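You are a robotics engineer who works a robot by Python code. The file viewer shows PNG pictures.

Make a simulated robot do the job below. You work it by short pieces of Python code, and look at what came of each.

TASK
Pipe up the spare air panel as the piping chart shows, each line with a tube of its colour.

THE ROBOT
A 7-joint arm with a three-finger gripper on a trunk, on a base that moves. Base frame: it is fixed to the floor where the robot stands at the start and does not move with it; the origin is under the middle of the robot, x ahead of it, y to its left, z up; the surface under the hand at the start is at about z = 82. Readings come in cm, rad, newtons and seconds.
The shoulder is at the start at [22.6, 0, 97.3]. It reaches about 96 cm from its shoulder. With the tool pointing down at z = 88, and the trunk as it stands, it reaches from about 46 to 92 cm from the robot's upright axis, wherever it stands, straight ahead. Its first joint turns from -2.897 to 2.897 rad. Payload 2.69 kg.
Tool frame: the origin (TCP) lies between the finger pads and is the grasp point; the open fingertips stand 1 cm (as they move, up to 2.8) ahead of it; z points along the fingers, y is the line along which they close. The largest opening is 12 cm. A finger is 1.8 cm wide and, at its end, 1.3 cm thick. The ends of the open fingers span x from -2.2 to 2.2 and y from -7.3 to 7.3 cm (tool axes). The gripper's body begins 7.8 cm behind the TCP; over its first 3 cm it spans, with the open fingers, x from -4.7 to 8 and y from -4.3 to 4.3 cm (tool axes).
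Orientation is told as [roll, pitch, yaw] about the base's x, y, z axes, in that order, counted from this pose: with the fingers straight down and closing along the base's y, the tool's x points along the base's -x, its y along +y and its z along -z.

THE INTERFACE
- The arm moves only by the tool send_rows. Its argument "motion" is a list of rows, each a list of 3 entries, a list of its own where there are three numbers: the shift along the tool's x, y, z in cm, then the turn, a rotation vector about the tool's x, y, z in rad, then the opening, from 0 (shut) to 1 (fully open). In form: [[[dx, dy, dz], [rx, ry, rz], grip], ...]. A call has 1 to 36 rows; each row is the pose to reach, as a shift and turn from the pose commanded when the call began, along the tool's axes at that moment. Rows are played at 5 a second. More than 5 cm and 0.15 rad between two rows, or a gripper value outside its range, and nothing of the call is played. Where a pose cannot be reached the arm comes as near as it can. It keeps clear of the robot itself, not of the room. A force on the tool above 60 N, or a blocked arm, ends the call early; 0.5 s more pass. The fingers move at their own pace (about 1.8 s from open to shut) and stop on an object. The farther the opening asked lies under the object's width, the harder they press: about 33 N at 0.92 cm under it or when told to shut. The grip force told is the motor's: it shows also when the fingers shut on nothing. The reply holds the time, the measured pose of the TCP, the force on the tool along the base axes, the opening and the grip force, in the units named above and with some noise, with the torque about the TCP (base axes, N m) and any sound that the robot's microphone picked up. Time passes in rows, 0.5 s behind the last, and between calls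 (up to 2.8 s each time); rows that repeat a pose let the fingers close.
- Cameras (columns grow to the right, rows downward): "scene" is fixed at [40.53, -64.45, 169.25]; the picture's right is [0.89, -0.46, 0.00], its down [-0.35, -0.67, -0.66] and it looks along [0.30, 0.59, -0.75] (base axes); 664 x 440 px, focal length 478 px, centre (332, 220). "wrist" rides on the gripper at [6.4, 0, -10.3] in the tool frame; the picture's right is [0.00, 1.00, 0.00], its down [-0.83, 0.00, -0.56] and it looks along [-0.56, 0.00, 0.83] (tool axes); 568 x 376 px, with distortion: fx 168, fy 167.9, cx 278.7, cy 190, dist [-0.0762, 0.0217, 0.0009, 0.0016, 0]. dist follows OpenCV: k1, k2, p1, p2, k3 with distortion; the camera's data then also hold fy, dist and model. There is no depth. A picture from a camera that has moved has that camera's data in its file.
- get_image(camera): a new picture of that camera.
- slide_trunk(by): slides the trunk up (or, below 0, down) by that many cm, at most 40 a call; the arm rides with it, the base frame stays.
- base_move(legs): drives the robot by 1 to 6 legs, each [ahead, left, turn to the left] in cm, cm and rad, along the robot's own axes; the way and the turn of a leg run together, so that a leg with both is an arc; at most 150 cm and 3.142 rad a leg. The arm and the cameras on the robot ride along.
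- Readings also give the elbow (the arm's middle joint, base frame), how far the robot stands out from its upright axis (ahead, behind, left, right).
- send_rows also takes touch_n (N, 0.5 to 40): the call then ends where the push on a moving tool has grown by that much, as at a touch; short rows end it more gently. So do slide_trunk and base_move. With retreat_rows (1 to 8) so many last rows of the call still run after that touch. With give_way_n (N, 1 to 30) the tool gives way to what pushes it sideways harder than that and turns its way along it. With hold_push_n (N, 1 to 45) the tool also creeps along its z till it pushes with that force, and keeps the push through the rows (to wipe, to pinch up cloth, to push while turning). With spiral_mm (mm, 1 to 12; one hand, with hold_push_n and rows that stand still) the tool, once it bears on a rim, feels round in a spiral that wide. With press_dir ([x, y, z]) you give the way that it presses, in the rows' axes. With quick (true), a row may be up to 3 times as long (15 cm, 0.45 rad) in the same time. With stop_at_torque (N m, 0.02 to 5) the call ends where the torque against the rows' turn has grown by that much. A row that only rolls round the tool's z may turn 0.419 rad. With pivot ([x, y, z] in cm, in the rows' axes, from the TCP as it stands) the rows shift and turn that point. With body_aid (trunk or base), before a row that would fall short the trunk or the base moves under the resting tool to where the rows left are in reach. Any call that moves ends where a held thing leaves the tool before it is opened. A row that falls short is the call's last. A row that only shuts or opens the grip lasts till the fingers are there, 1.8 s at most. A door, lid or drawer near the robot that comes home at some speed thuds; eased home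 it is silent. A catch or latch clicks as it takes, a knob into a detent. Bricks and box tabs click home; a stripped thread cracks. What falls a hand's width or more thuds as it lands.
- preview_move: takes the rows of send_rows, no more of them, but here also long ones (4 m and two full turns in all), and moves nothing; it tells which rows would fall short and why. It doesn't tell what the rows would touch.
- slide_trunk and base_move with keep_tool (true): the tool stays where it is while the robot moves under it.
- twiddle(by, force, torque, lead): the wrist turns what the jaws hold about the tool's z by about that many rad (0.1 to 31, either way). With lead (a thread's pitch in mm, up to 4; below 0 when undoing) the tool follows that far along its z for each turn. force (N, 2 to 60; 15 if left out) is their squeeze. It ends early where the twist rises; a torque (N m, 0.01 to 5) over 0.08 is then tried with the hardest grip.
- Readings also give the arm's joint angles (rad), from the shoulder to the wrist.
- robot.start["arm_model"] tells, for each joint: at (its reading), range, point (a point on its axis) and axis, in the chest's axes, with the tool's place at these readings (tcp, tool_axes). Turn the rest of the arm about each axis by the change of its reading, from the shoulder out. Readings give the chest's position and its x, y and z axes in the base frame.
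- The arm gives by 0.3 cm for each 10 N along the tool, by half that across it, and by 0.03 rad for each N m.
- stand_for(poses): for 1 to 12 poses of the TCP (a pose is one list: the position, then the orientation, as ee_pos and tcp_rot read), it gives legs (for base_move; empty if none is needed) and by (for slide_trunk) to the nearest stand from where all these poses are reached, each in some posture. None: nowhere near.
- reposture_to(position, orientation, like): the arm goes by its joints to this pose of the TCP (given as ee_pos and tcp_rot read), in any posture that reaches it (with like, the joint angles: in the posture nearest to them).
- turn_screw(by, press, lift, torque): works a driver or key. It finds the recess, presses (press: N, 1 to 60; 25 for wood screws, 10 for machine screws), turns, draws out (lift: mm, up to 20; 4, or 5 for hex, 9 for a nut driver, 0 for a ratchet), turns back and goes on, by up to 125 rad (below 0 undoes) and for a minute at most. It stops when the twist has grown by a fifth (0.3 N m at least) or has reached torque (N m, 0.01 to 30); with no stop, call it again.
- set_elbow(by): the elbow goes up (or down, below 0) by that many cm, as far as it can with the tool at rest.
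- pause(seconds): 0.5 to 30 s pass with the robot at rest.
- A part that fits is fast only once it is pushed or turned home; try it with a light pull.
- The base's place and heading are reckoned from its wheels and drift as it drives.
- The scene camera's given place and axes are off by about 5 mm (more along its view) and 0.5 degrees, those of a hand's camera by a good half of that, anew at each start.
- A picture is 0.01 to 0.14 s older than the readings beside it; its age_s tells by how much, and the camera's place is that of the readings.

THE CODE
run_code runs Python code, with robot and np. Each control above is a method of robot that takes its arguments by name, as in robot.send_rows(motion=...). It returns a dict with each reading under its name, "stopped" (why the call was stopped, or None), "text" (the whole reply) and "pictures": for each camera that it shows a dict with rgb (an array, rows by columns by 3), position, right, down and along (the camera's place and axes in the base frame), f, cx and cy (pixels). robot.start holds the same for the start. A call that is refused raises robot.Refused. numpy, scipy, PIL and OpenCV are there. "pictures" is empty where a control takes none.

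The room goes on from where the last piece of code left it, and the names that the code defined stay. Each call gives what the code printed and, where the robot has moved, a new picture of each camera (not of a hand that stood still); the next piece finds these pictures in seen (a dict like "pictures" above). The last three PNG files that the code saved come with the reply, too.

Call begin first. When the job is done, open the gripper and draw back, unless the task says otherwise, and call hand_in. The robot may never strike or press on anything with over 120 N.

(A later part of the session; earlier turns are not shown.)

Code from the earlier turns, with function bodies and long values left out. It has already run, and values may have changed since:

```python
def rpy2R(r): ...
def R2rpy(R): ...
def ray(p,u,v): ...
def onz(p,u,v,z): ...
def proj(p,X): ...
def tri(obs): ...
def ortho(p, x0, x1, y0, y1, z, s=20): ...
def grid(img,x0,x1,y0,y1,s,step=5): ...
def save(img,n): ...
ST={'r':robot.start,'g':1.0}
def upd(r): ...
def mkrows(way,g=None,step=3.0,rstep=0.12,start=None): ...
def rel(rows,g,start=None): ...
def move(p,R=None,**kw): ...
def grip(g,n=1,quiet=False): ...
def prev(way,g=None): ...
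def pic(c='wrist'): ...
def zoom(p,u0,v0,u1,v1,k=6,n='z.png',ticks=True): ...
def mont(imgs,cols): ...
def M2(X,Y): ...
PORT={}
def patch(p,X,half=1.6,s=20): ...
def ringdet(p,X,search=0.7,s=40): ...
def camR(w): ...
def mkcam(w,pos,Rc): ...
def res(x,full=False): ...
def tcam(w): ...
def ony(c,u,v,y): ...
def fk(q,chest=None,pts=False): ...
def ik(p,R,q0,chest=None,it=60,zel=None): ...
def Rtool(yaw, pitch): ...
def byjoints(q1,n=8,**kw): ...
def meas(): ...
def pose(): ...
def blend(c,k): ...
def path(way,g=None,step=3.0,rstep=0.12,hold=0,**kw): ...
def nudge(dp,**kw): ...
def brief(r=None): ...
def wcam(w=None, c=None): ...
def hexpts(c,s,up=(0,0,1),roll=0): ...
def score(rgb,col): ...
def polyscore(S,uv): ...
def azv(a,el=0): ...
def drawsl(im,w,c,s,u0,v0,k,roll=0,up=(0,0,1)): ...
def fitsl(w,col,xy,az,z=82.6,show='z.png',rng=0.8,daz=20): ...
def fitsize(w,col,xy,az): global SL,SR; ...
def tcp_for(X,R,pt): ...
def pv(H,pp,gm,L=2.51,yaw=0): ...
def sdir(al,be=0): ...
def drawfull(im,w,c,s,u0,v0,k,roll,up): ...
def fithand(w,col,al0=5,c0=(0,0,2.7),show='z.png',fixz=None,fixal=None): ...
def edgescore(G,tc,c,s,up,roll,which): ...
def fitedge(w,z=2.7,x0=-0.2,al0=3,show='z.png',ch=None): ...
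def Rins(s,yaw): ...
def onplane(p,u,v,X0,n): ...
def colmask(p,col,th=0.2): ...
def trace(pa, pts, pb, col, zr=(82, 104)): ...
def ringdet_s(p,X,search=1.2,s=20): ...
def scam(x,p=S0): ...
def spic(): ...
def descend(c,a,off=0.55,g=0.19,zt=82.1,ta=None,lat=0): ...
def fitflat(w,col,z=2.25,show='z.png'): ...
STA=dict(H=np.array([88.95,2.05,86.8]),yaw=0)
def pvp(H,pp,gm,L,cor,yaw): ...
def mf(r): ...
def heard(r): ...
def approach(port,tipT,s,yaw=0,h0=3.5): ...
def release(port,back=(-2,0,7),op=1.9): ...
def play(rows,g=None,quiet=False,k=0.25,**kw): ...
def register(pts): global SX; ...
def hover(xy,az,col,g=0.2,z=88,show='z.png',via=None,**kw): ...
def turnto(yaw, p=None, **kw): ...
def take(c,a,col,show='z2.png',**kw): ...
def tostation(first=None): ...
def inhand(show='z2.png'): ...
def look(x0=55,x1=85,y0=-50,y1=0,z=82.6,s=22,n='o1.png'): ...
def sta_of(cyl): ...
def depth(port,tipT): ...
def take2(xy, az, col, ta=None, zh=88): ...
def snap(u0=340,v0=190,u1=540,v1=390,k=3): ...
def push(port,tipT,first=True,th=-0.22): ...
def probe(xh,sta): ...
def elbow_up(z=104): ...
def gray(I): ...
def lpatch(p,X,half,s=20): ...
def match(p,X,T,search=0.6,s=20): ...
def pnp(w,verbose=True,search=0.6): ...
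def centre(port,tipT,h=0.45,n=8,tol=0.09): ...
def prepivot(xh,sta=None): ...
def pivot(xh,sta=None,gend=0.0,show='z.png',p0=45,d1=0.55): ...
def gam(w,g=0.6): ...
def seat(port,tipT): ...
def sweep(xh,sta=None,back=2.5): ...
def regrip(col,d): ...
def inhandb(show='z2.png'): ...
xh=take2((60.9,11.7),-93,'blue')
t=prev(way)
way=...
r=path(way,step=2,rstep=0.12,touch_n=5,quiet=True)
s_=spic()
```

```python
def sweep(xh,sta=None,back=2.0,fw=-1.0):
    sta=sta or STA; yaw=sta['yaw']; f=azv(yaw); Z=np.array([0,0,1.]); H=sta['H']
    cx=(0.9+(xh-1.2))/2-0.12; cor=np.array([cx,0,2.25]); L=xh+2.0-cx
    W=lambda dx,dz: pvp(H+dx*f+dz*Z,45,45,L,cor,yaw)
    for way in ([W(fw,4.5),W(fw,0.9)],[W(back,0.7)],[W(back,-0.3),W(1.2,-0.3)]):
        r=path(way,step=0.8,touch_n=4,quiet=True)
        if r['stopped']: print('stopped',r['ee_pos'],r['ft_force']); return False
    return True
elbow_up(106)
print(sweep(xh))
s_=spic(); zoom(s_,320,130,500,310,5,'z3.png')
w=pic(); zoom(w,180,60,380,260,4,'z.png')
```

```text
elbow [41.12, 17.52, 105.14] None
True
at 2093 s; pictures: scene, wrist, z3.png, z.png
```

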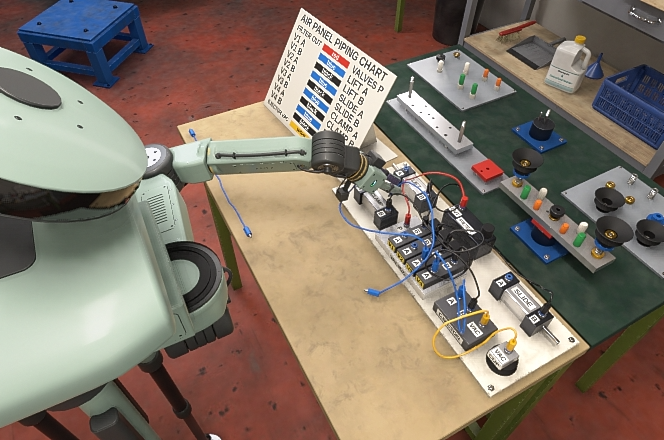

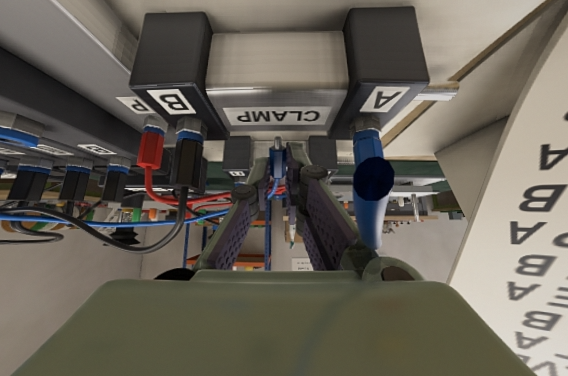

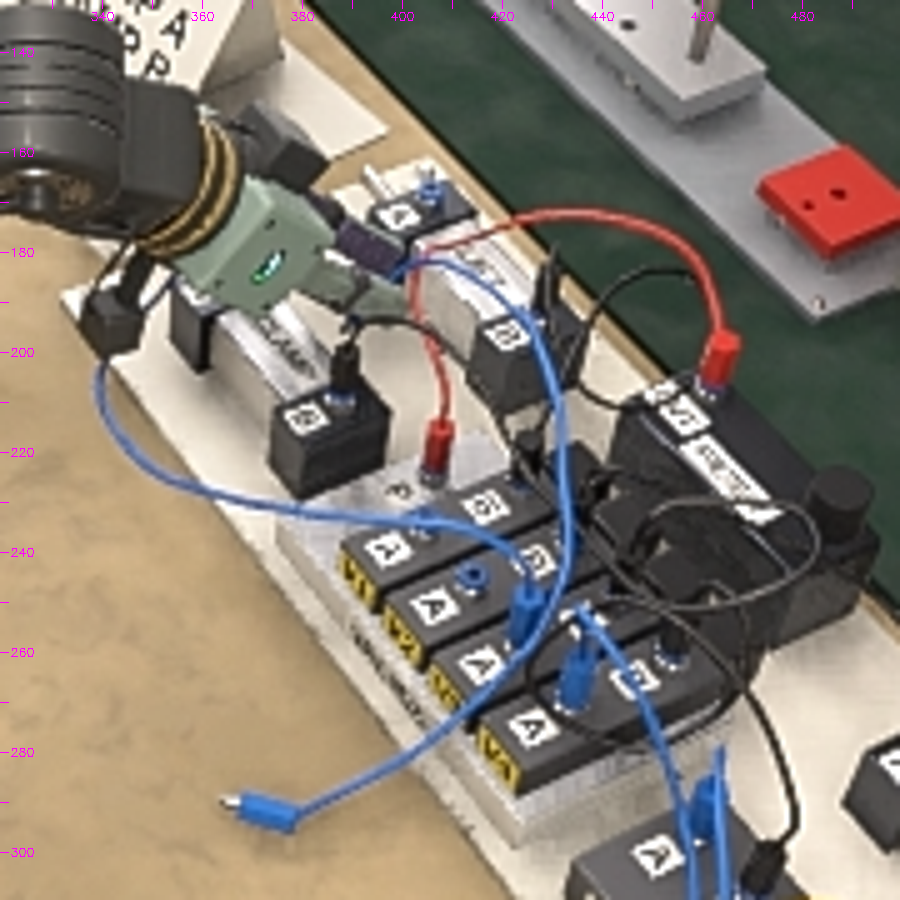

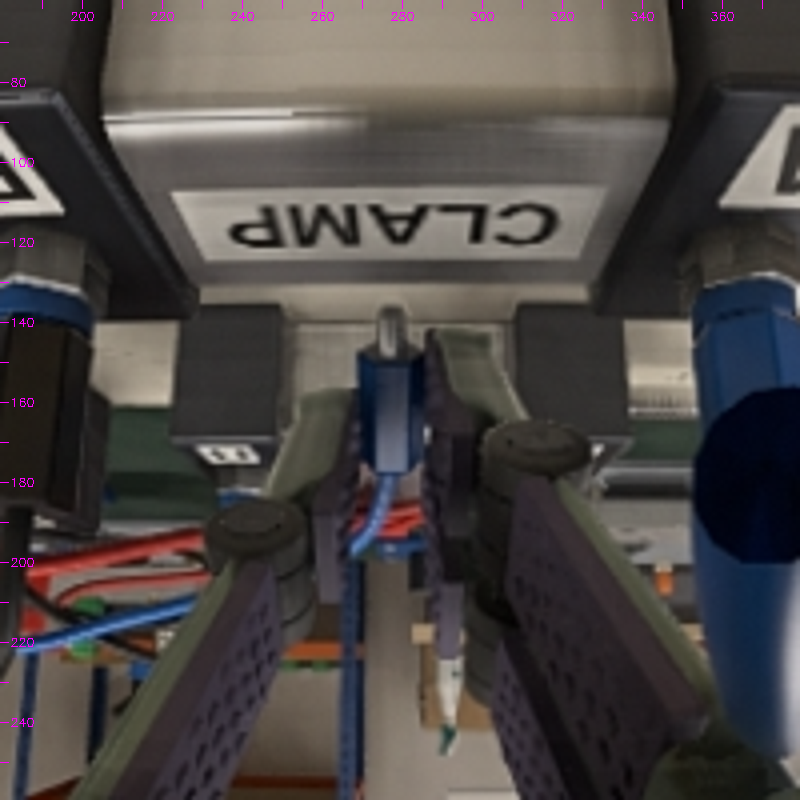

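```python
print(ST['r']['ft_force'])
ok=pivot(xh,low=True); print(ok)
if ok:
    grip(0,2); move((88,1,101),Rtool(0,0),step=1.5,touch_n=5,quiet=True); tipT,s=inhandb(); print(tipT,s,ST['r']['opening'])
s_=spic(); zoom(s_,320,130,500,310,5,'z3.png')
```

```text
[-0.2, 0.0, 0.4]
  pv [89.89, 2.08, 90.12] [ 5.83  0.09 -0.62] 1.26 15.9 elbow z 107.11
  pv [90.55, 1.86, 90.34] [ 6.89 -0.32 -0.03] 1.26 15.1 elbow z 109.71
  pv [89.69, 1.94, 90.89] [ 6.12 -0.16  0.2 ] 1.26 14.6 elbow z 109.82
  pv [88.87, 2.18, 90.88] [ 5.09 -0.08 -0.6 ] 1.26 14.8 elbow z 110.04
True
t 2110.0 pos [89.62, 1.89, 92.61] rot [0.002, -0.001, -0.003] F [0.5, 0.3, 0.4] T [0.01, 0.02, 0.0] open 1.2 gf 33.2 q [-1.18, 1.83, 1.45, 1.53, -1.82, -1.69, -0.38]
   > mean force: [-0.06, 0.18, -0.25]
hand c [ 0.07 -0.04  2.45] al -3.8 tip [-0.07 -0.04  4.65] score 471.0
[-0.07284505 -0.0386995   4.64505278] [-0.06702546  0.          0.99775127] 1.2
at 2116 s; pictures: scene, wrist, z.png, z2.png, z3.png
```

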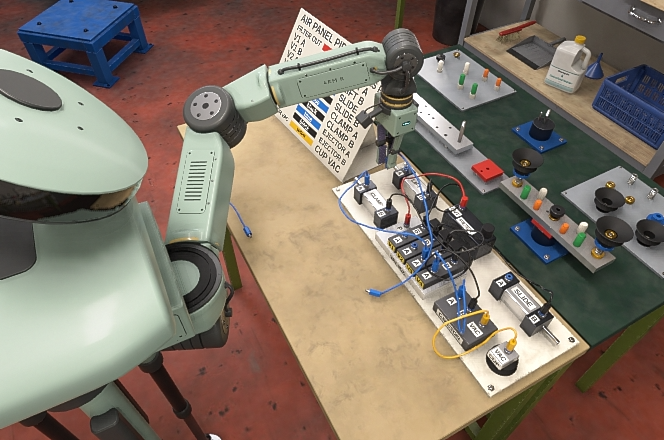

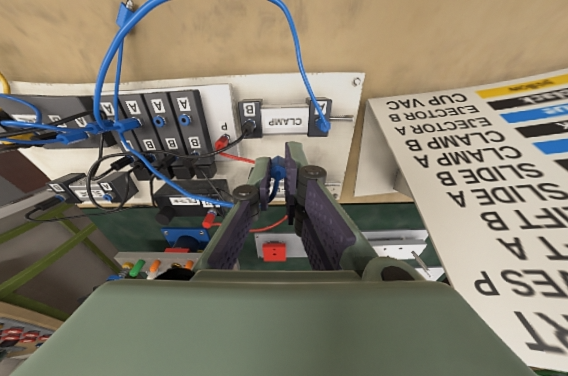

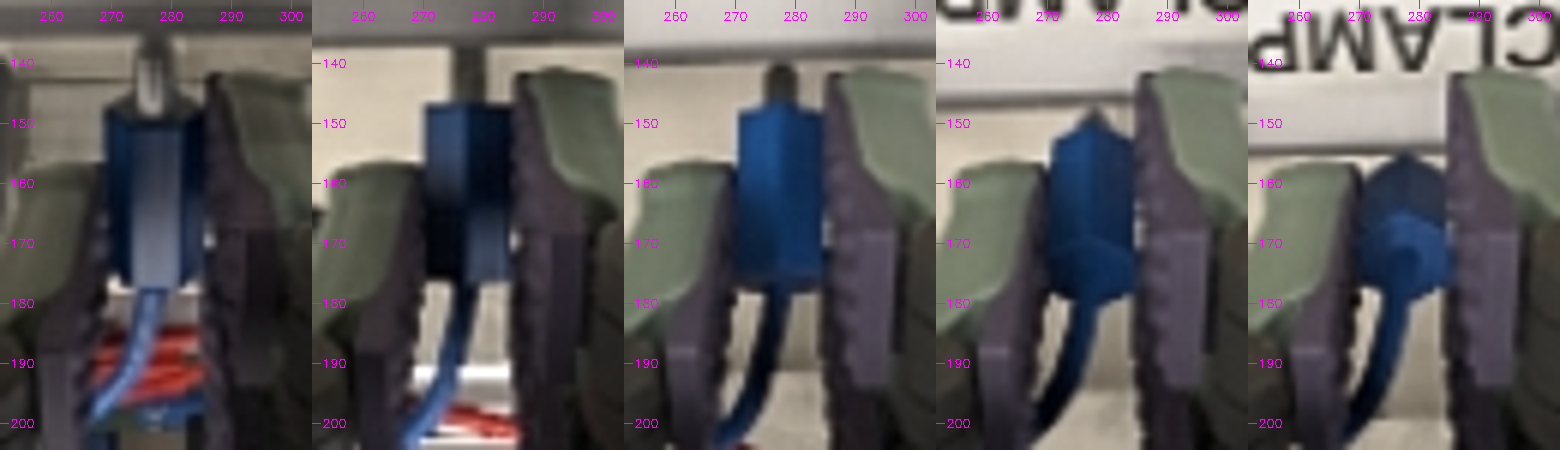

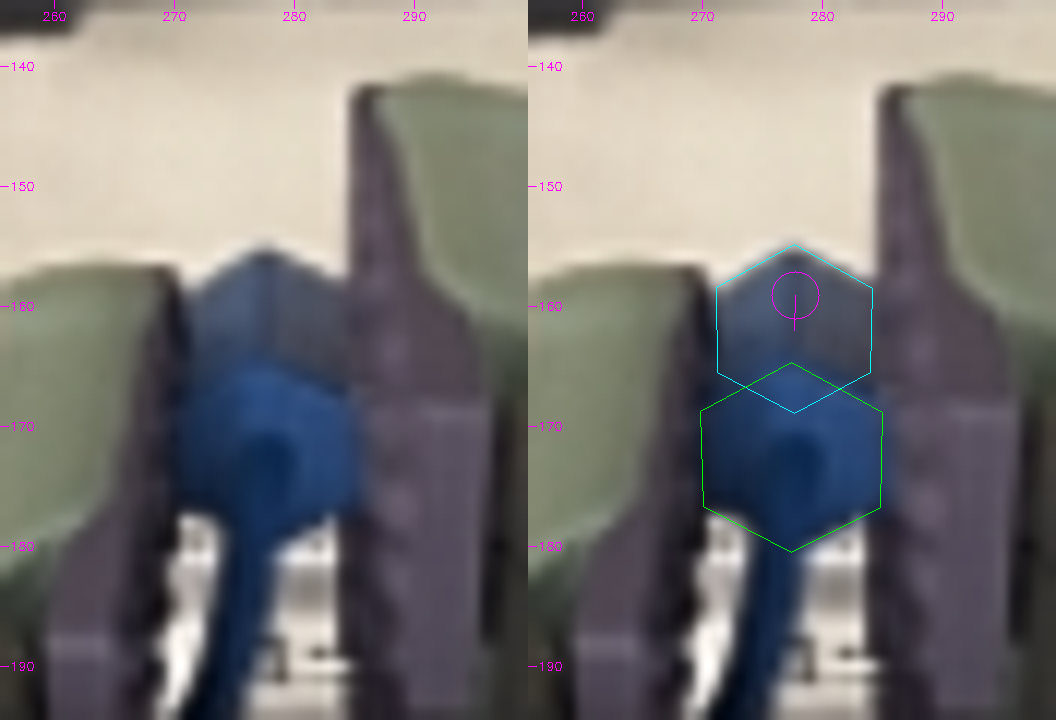

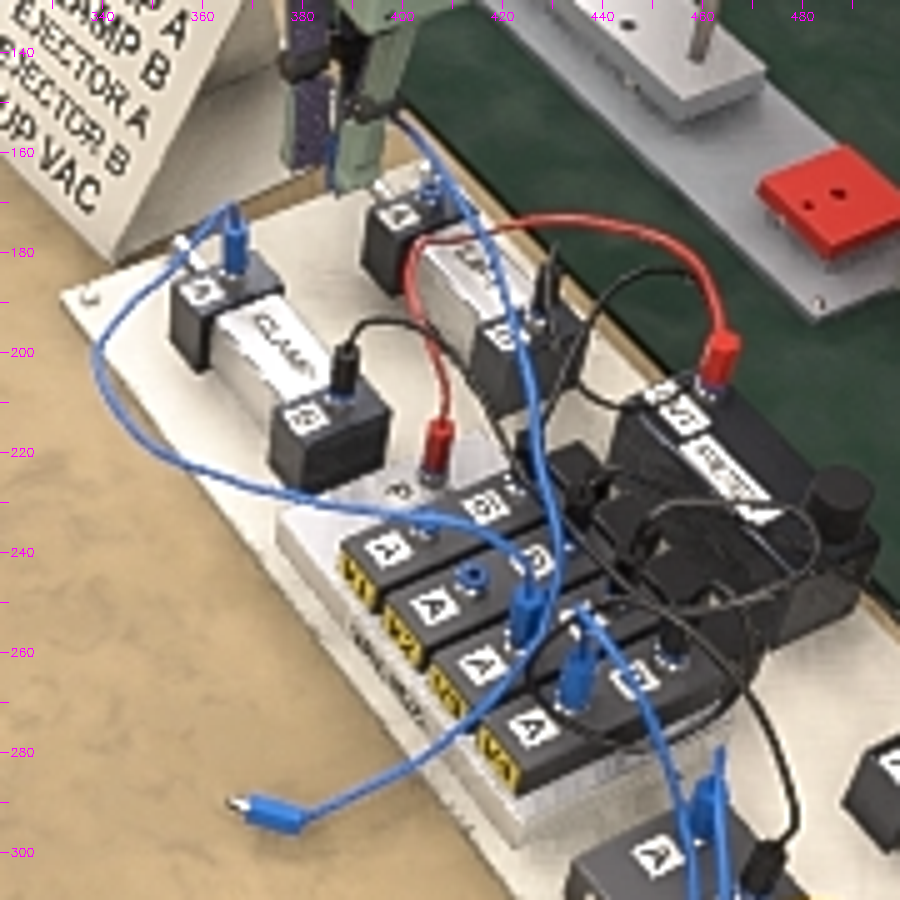

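```python
port='SLIDE A'; yaw=-190; R=Rins(s,yaw)
way=[((92,-5,107),Rtool(-50,0)),((95,-14,109),Rtool(-110,0)),((98,-24,107),Rtool(-165,0)),(tcp_for(PORT[port]+[0,0,5],R,tipT),R)]
t=prev(way+[(tcp_for(PORT[port]+[0,0,-1.2],R,tipT),R)])
if 'every row' in t['text']:
    r=path(way,step=2,rstep=0.12,touch_n=5,quiet=True); print(r['stopped'],r['joint angles'])
s_=spic(); zoom(s_,340,160,580,380,4,'z3.png')
```

```text
would fall short: row 11, 12 (row 11: joint 2, 7 at its end (1 is at the shoulder); short by 0.7 cm and 0.611 rad; another posture of the arm reaches the last pose; with body_aid the robot looks for a place from which the rows are in reach)
at 2120 s; pictures: scene, wrist, z3.png
```

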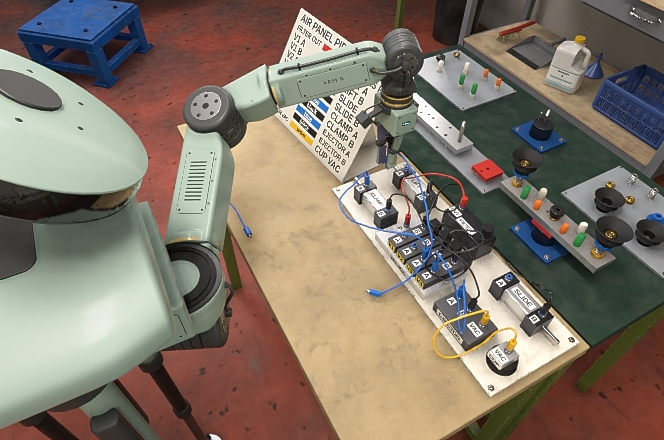

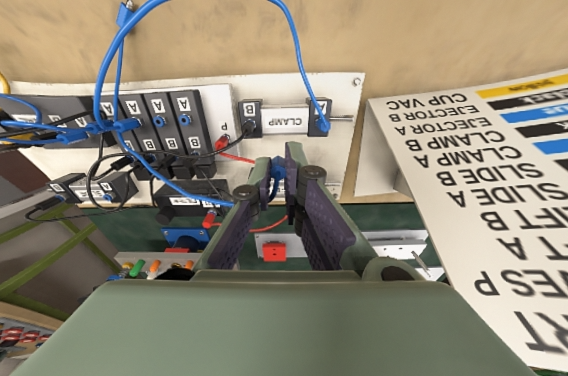

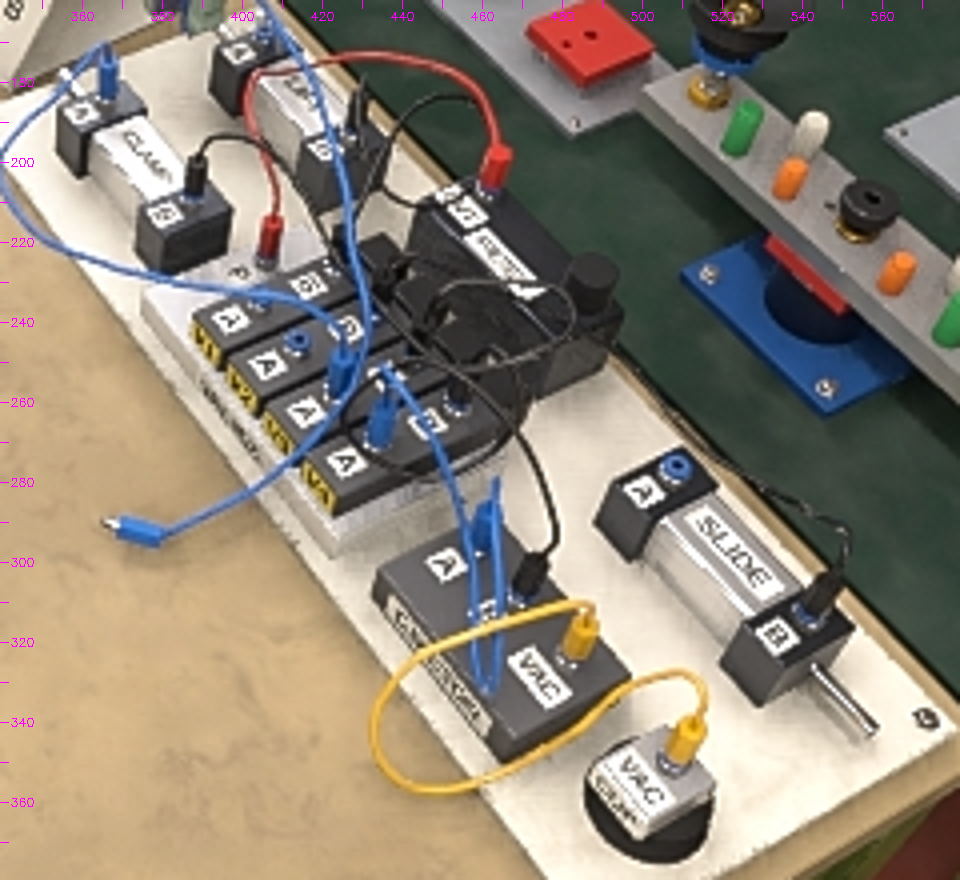

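```python
for yaw in (-175,-160,-145):
    R=Rins(s,yaw)
    way=[((91,-5,106),Rtool(-45,0)),((93,-14,107),Rtool(-95,0)),((95,-25,105),Rtool(-135,0)),(tcp_for(PORT[port]+[0,0,5],R,tipT),R)]
    t=prev(way+[(tcp_for(PORT[port]+[0,0,-1.2],R,tipT),R)])
    if 'every row' in t['text']: break
print(yaw)
if 'every row' in t['text']:
    r=path(way,step=2,rstep=0.12,touch_n=5,quiet=True); print(r['stopped'],r['joint angles'])
s_=spic(); zoom(s_,340,160,580,380,4,'z3.png')
```

```text
every row is in reach
-175
None [-0.421, 1.833, 1.374, 1.192, -1.709, -1.812, 2.238]
at 2141 s; pictures: scene, wrist, z3.png
```

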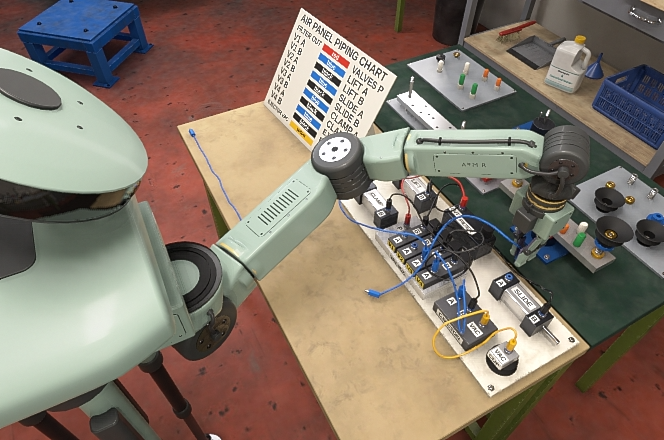

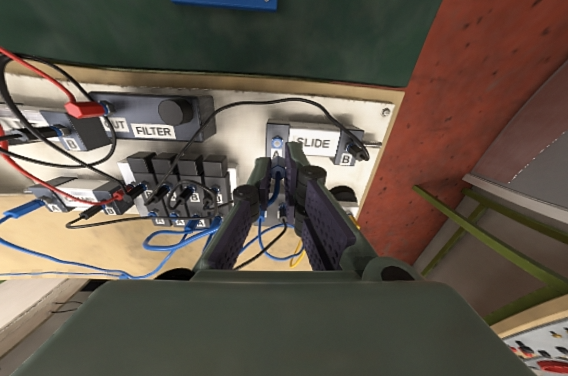

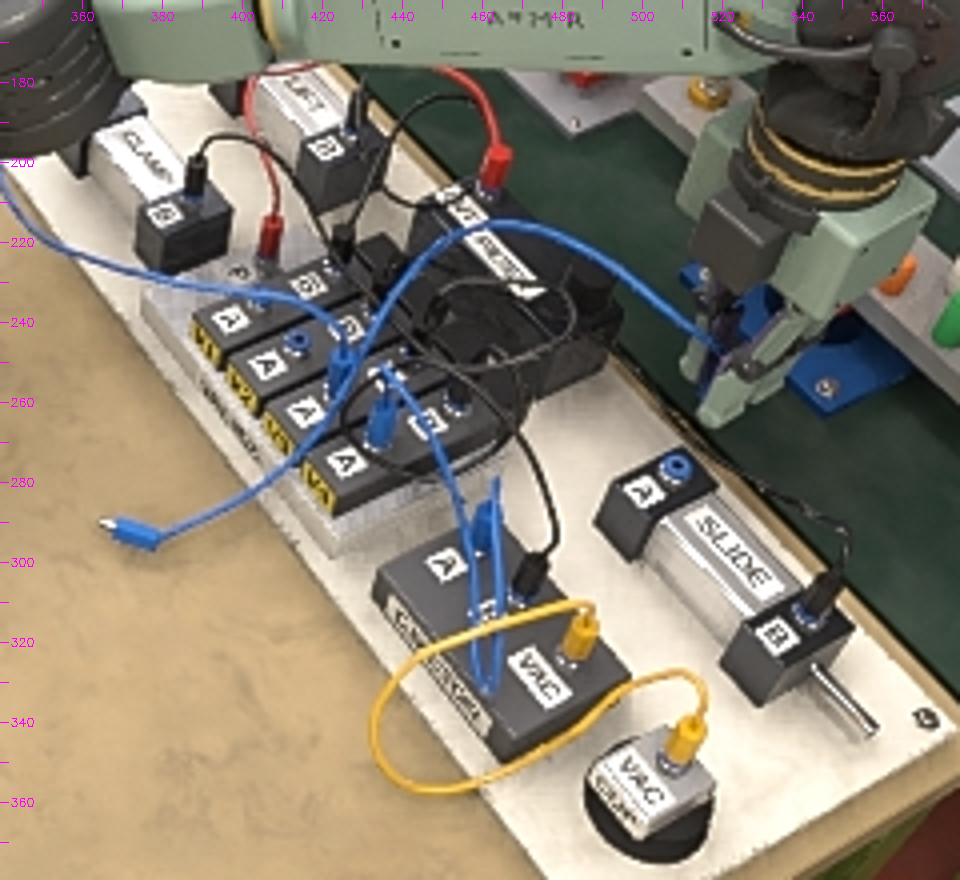

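```python
print(approach(port,tipT,s,yaw))
okc=centre(port,tipT); print(okc)
w=pic(); zoom(w,220,100,340,220,6,'z.png')
if okc:
    ok=push(port,tipT); print(ok)
    if ok: print(release(port,back=(-1,0,9)))
s_=spic(); zoom(s_,340,160,580,380,4,'z3.png')
```

```text
True
pnp rings 0 labels 1 dp [-0.04 -0.06  0.03] dr [-0.0004  0.0002 -0.0002] res 0.01
  tip-port [-0.11 -0.04  0.93]
  tip-port [-0.02 -0.11  0.59]
  tip-port [0.09 0.08 0.5 ]
  tip-port [ 0.02 -0.01  0.45]
True
  first resistance [ 0.02  0.07 -0.24] [0.7, 1.7, 0.7] []
  push [0.49 0.12 4.31] [-0.01  0.04 -0.34]
  push [0.38 0.79 4.67] [-0.02  0.04 -0.39]
  push [0.98 0.77 8.88] [-0.03  0.04 -0.51]
  push [ 1.56  2.   10.32] [ 0.01  0.07 -0.49]
  push [1.1  0.4  8.77] [-0.02  0.05 -0.81]
    ['heard: snap']
  push [ 1.11 -0.39 11.1 ] [ 0.03  0.09 -0.87]
  push [ 2.56  0.7  15.43] [-0.01  0.04 -1.  ]
  pull [-1.58  0.15 -8.67] [-0.02  0.05 -0.92]
  snap ['heard: snap'] holds True
True
True
at 2166 s; pictures: scene, wrist, z.png, z3.png
```

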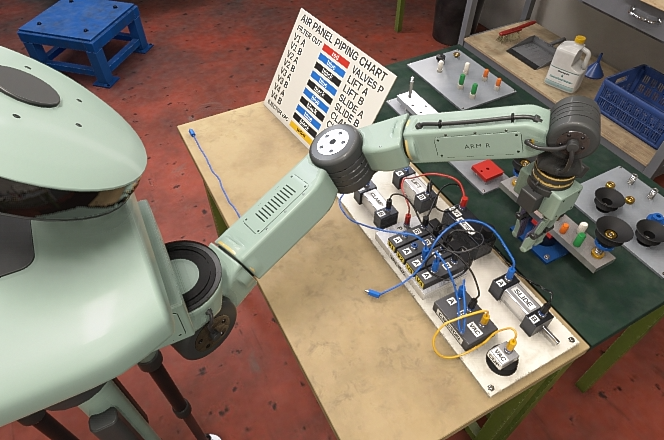

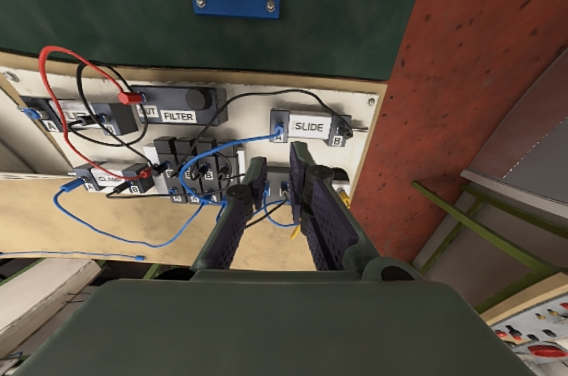

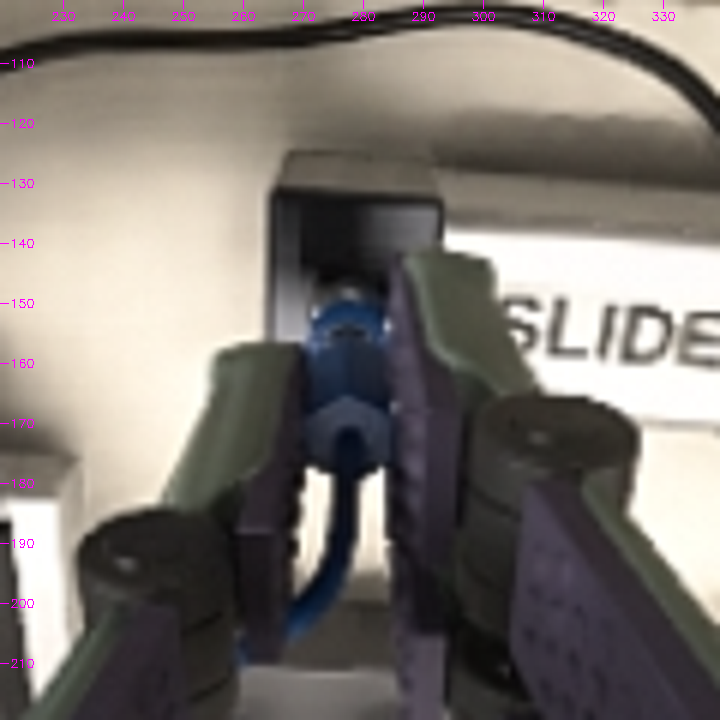

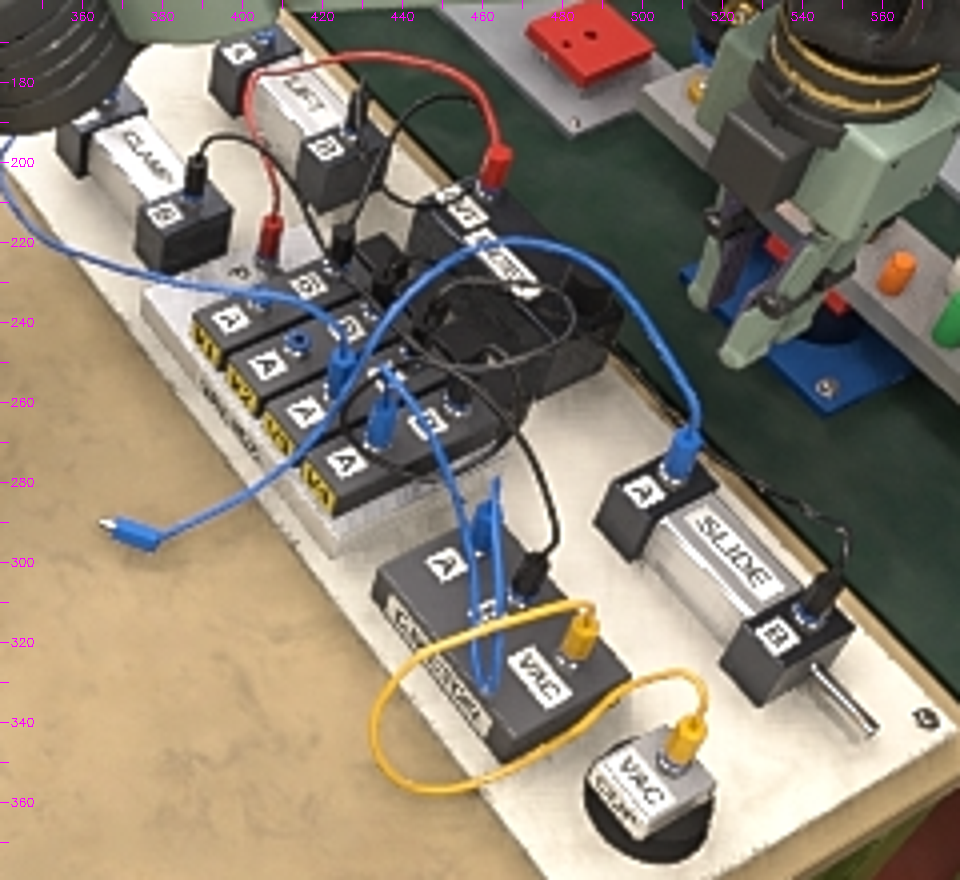

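```python
r=path([((92,-28,107),Rtool(-130,0)),((80,-22,106),Rtool(-80,0)),((75,-19,98),Rtool(-55,0))],step=2.5,rstep=0.14,touch_n=6,quiet=True); print(r['stopped'])
look(64,84,-28,-6,s=30)
```

```text
None
at 2179 s; pictures: scene, wrist, o1.png
```

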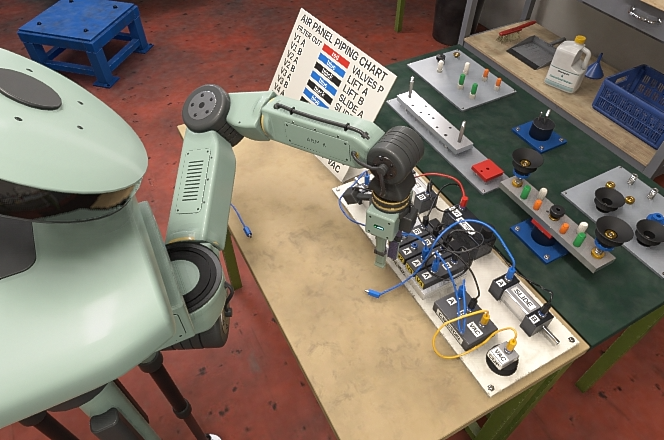

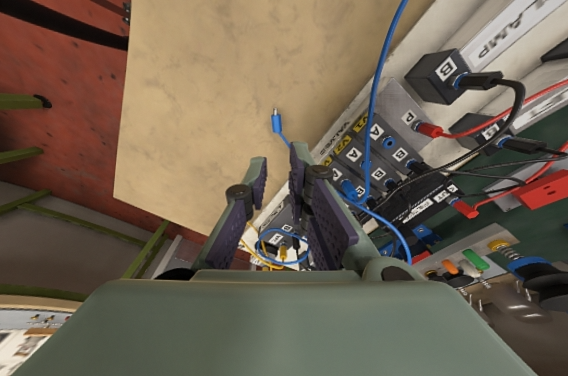

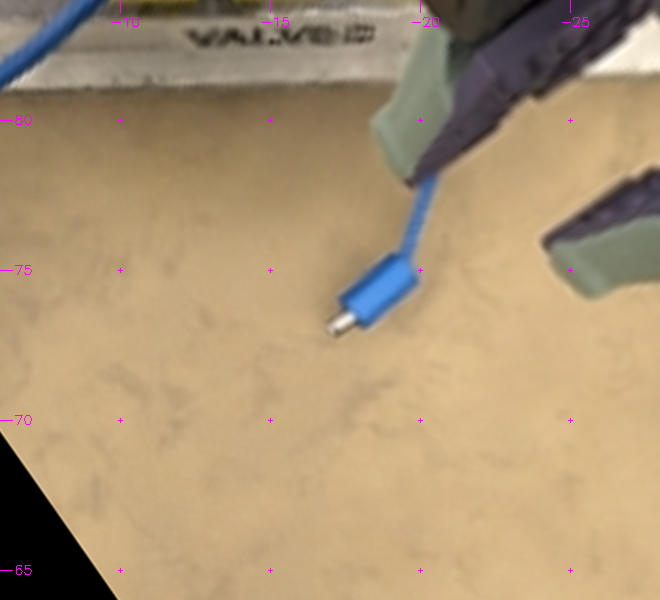

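```python
xh=take2((74.3,-18.7),129,'blue',ta=139); print(xh); print(brief())
```

```text
sleeve [ 74.34 -18.66  82.6 ] az 130.4 fill 0.88
touch z [74.81, -18.92, 84.97] True [-0.5, 1.0, 0.2]
opening 1.42 19.9
in hand x 0.57 score 374
in hand x 0.58 score 400
0.5800000000000007
t 2187.2 pos [74.84, -18.89, 87.07] rot [0.004, -0.001, -0.716] F [-0.5, -0.3, -0.2] T [0.03, 0.01, -0.01] open 1.42 gf 19.2 q [-1.16, 1.82, 1.39, 2.25, -1.87, -1.55, -0.4]
None
at 2187 s; pictures: scene, wrist, z.png, z2.png
```

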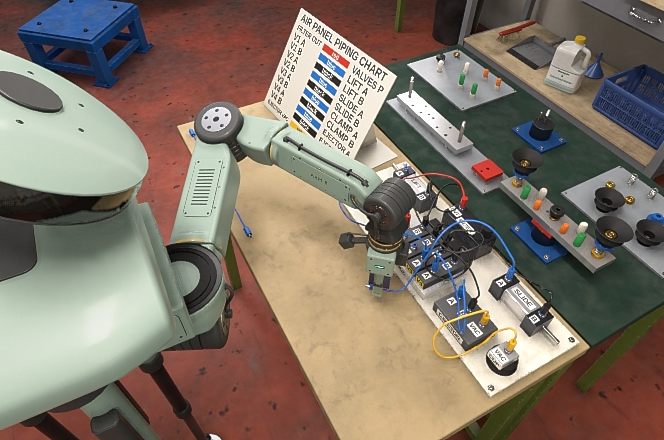

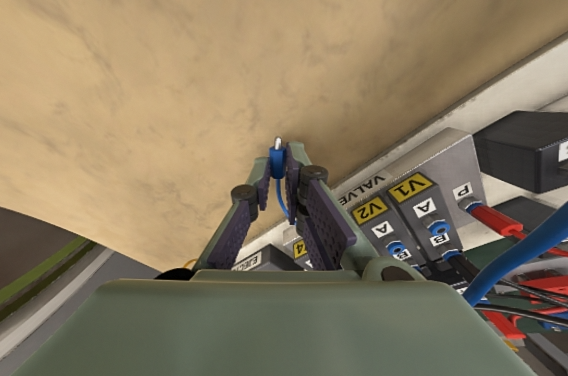

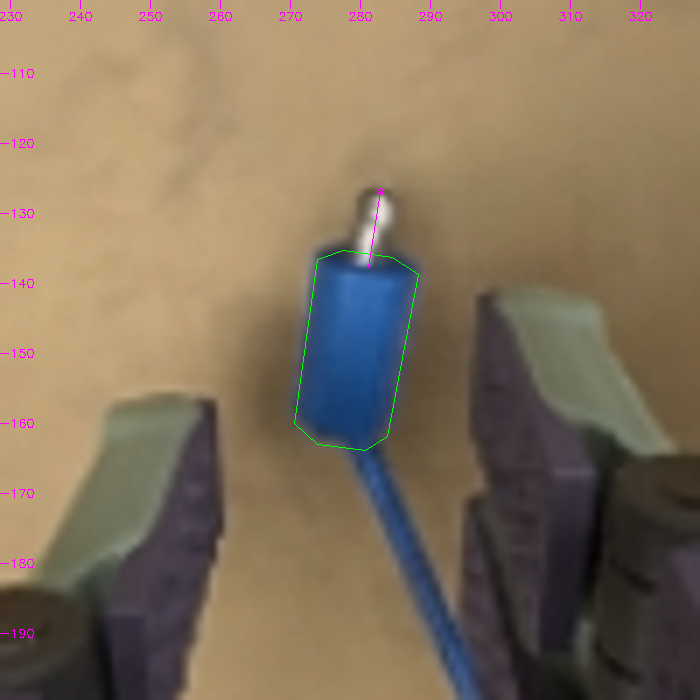

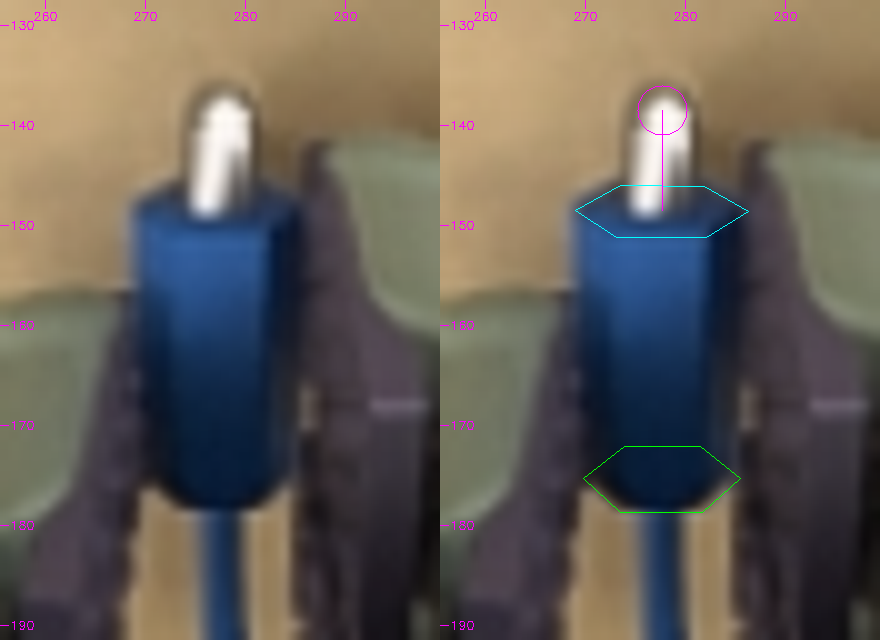

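```python
way=[((74.5,-19,98),Rtool(-41,0)),((79,-19,109),Rtool(-35,0)),((87,-11,111),Rtool(-40,0)),((92,-2,104),Rtool(-35,15)),((91,1.5,99.5),Rtool(-12,36)),((89.5,1.6,97),Rtool(0,45))]
r=path(way,step=1.8,rstep=0.12,touch_n=4,quiet=True); print(r['stopped'],r['elbow'],r['ft_force'])
s_=spic(); zoom(s_,320,120,560,330,4,'z3.png')
```

```text
None [42.01, 17.36, 102.85] [-0.1, -0.7, -0.4]
at 2210 s; pictures: scene, wrist, z3.png
```

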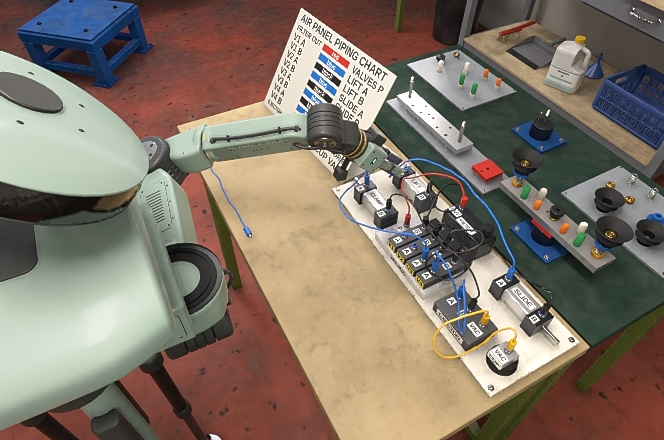

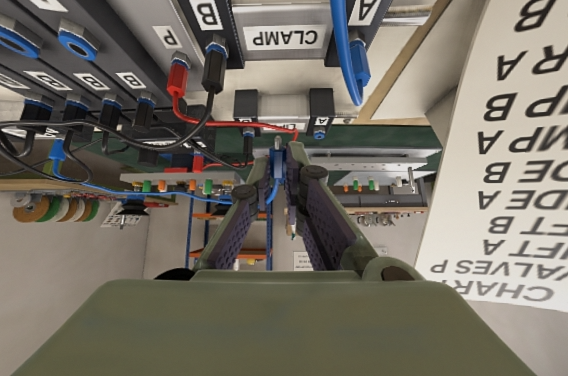

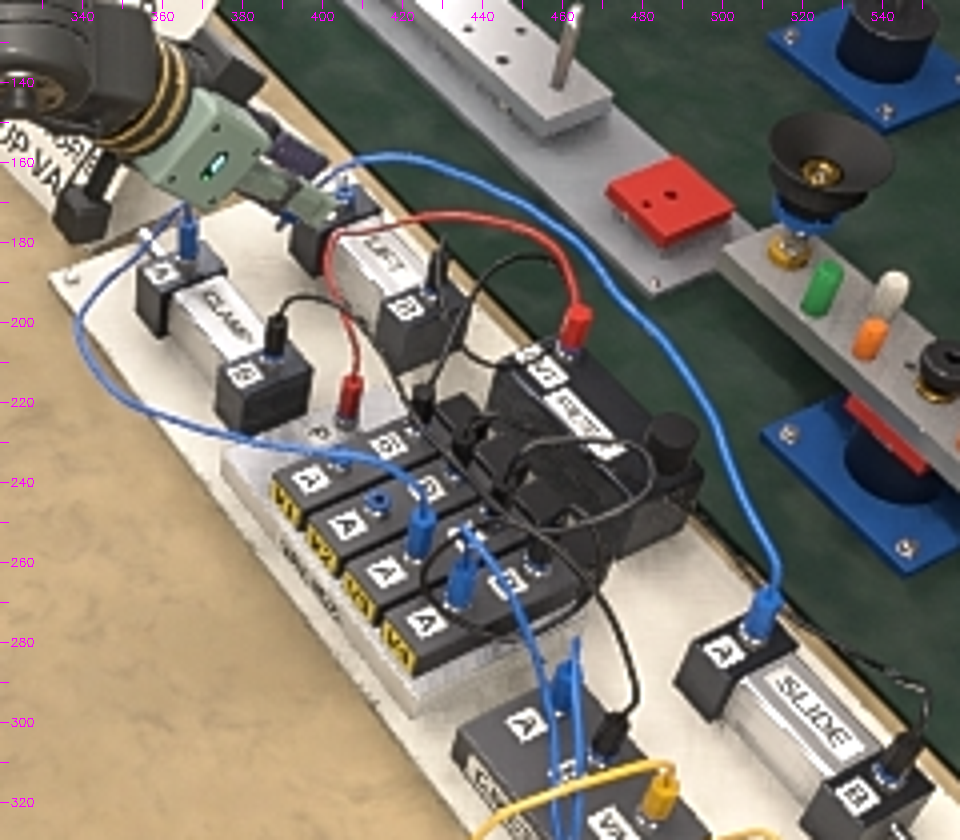

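```python
elbow_up(106)
print(sweep(xh),ST['r']['ft_force'])
s_=spic(); zoom(s_,320,120,560,330,4,'z3.png')
w=pic(); zoom(w,180,60,380,260,4,'z.png')
```

```text
elbow [41.27, 17.3, 104.94] None
True [-0.4, -0.7, 0.2]
at 2216 s; pictures: scene, wrist, z3.png, z.png
```

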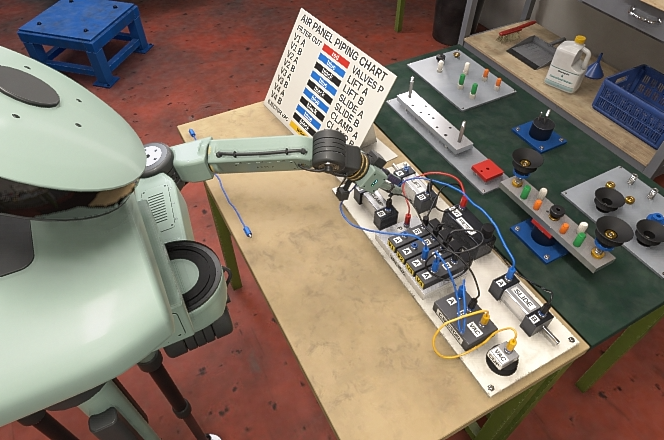

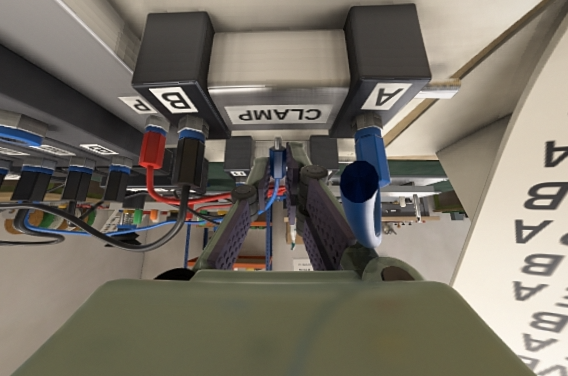

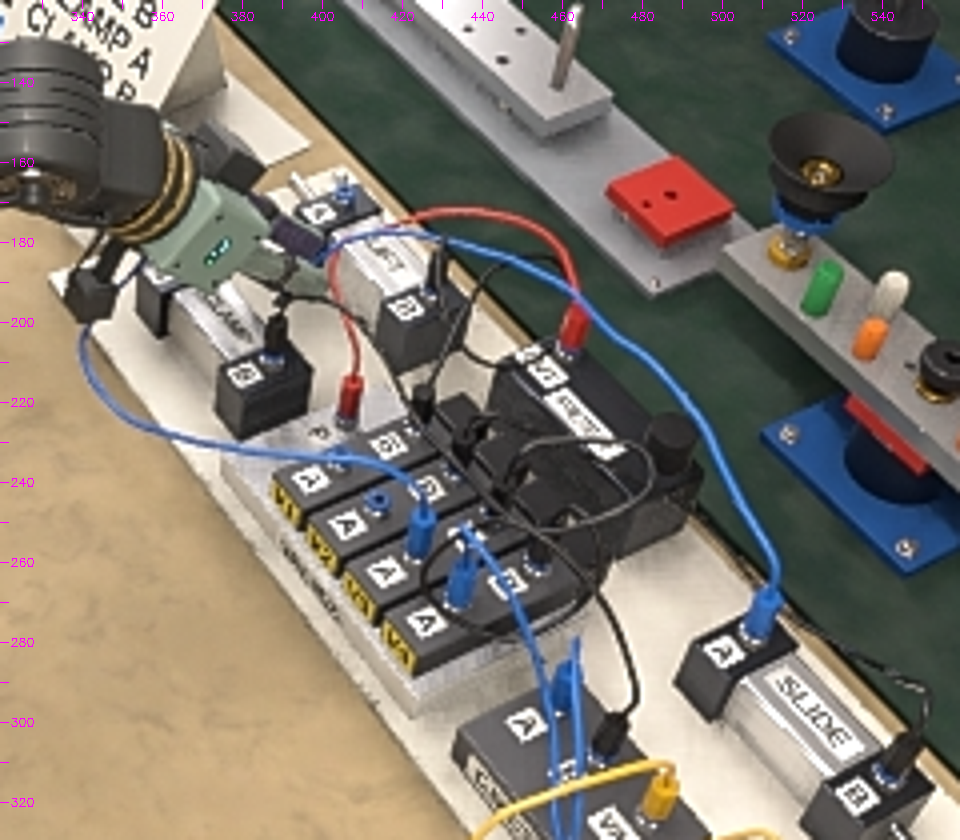

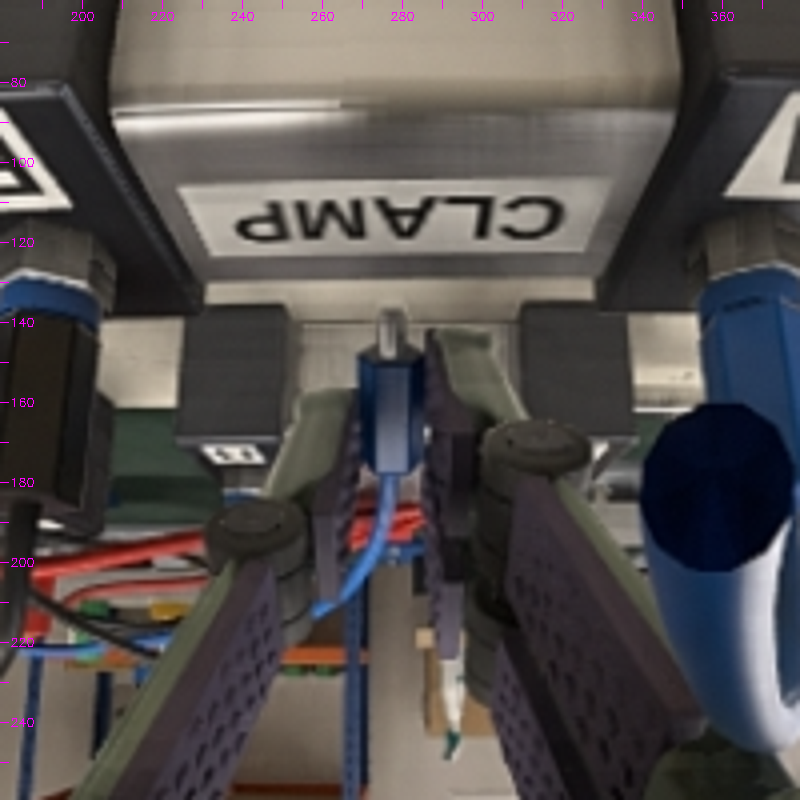

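```python
ok=pivot(xh,low=True); print(ok)
if ok:
    grip(0,2); move((88.5,0.5,101),Rtool(0,0),step=1.5,touch_n=5,quiet=True); tipT,s=inhandb(); print(tipT,s,ST['r']['opening'])
    port='V2 A'; yaw=0; R=Rins(s,yaw)
    r=path([((92,-6,104),R),((92,-13,104),R),(tcp_for(PORT[port]+[0.8,0,7.5],R,tipT),R)],step=1.5,touch_n=5,quiet=True); print(r['stopped'])
s_=spic(); zoom(s_,330,130,570,340,4,'z3.png')
```

```text
pv [89.89, 1.93, 90.01] [ 4.47 -0.5  -0.45] 1.25 16.0 elbow z 107.15
  pv [90.51, 1.86, 90.29] [ 6.32  0.82 -0.14] 1.25 15.1 elbow z 109.73
  pv [89.83, 1.94, 90.82] [ 5.74 -1.84  1.16] 1.25 15.2 elbow z 109.87
  pv [88.84, 2.04, 90.9] [ 4.59 -0.83  0.24] 1.25 14.7 elbow z 109.54
True
t 2231.9 pos [89.52, 2.02, 92.46] rot [-0.002, 0.0, 0.0] F [-0.5, 0.3, -0.1] T [-0.03, -0.02, 0.03] open 1.25 gf 32.6 q [-1.18, 1.83, 1.45, 1.53, -1.83, -1.69, -0.38]
   > mean force: [0.09, -0.06, -0.45]
hand c [ 0.08 -0.04  2.45] al -0.7 tip [ 0.05 -0.04  4.65] score 607.3
[ 0.04996546 -0.03789766  4.64985263] [-0.01157446  0.          0.99993301] 1.25
None
at 2245 s; pictures: scene, wrist, z.png, z2.png, z3.png
```

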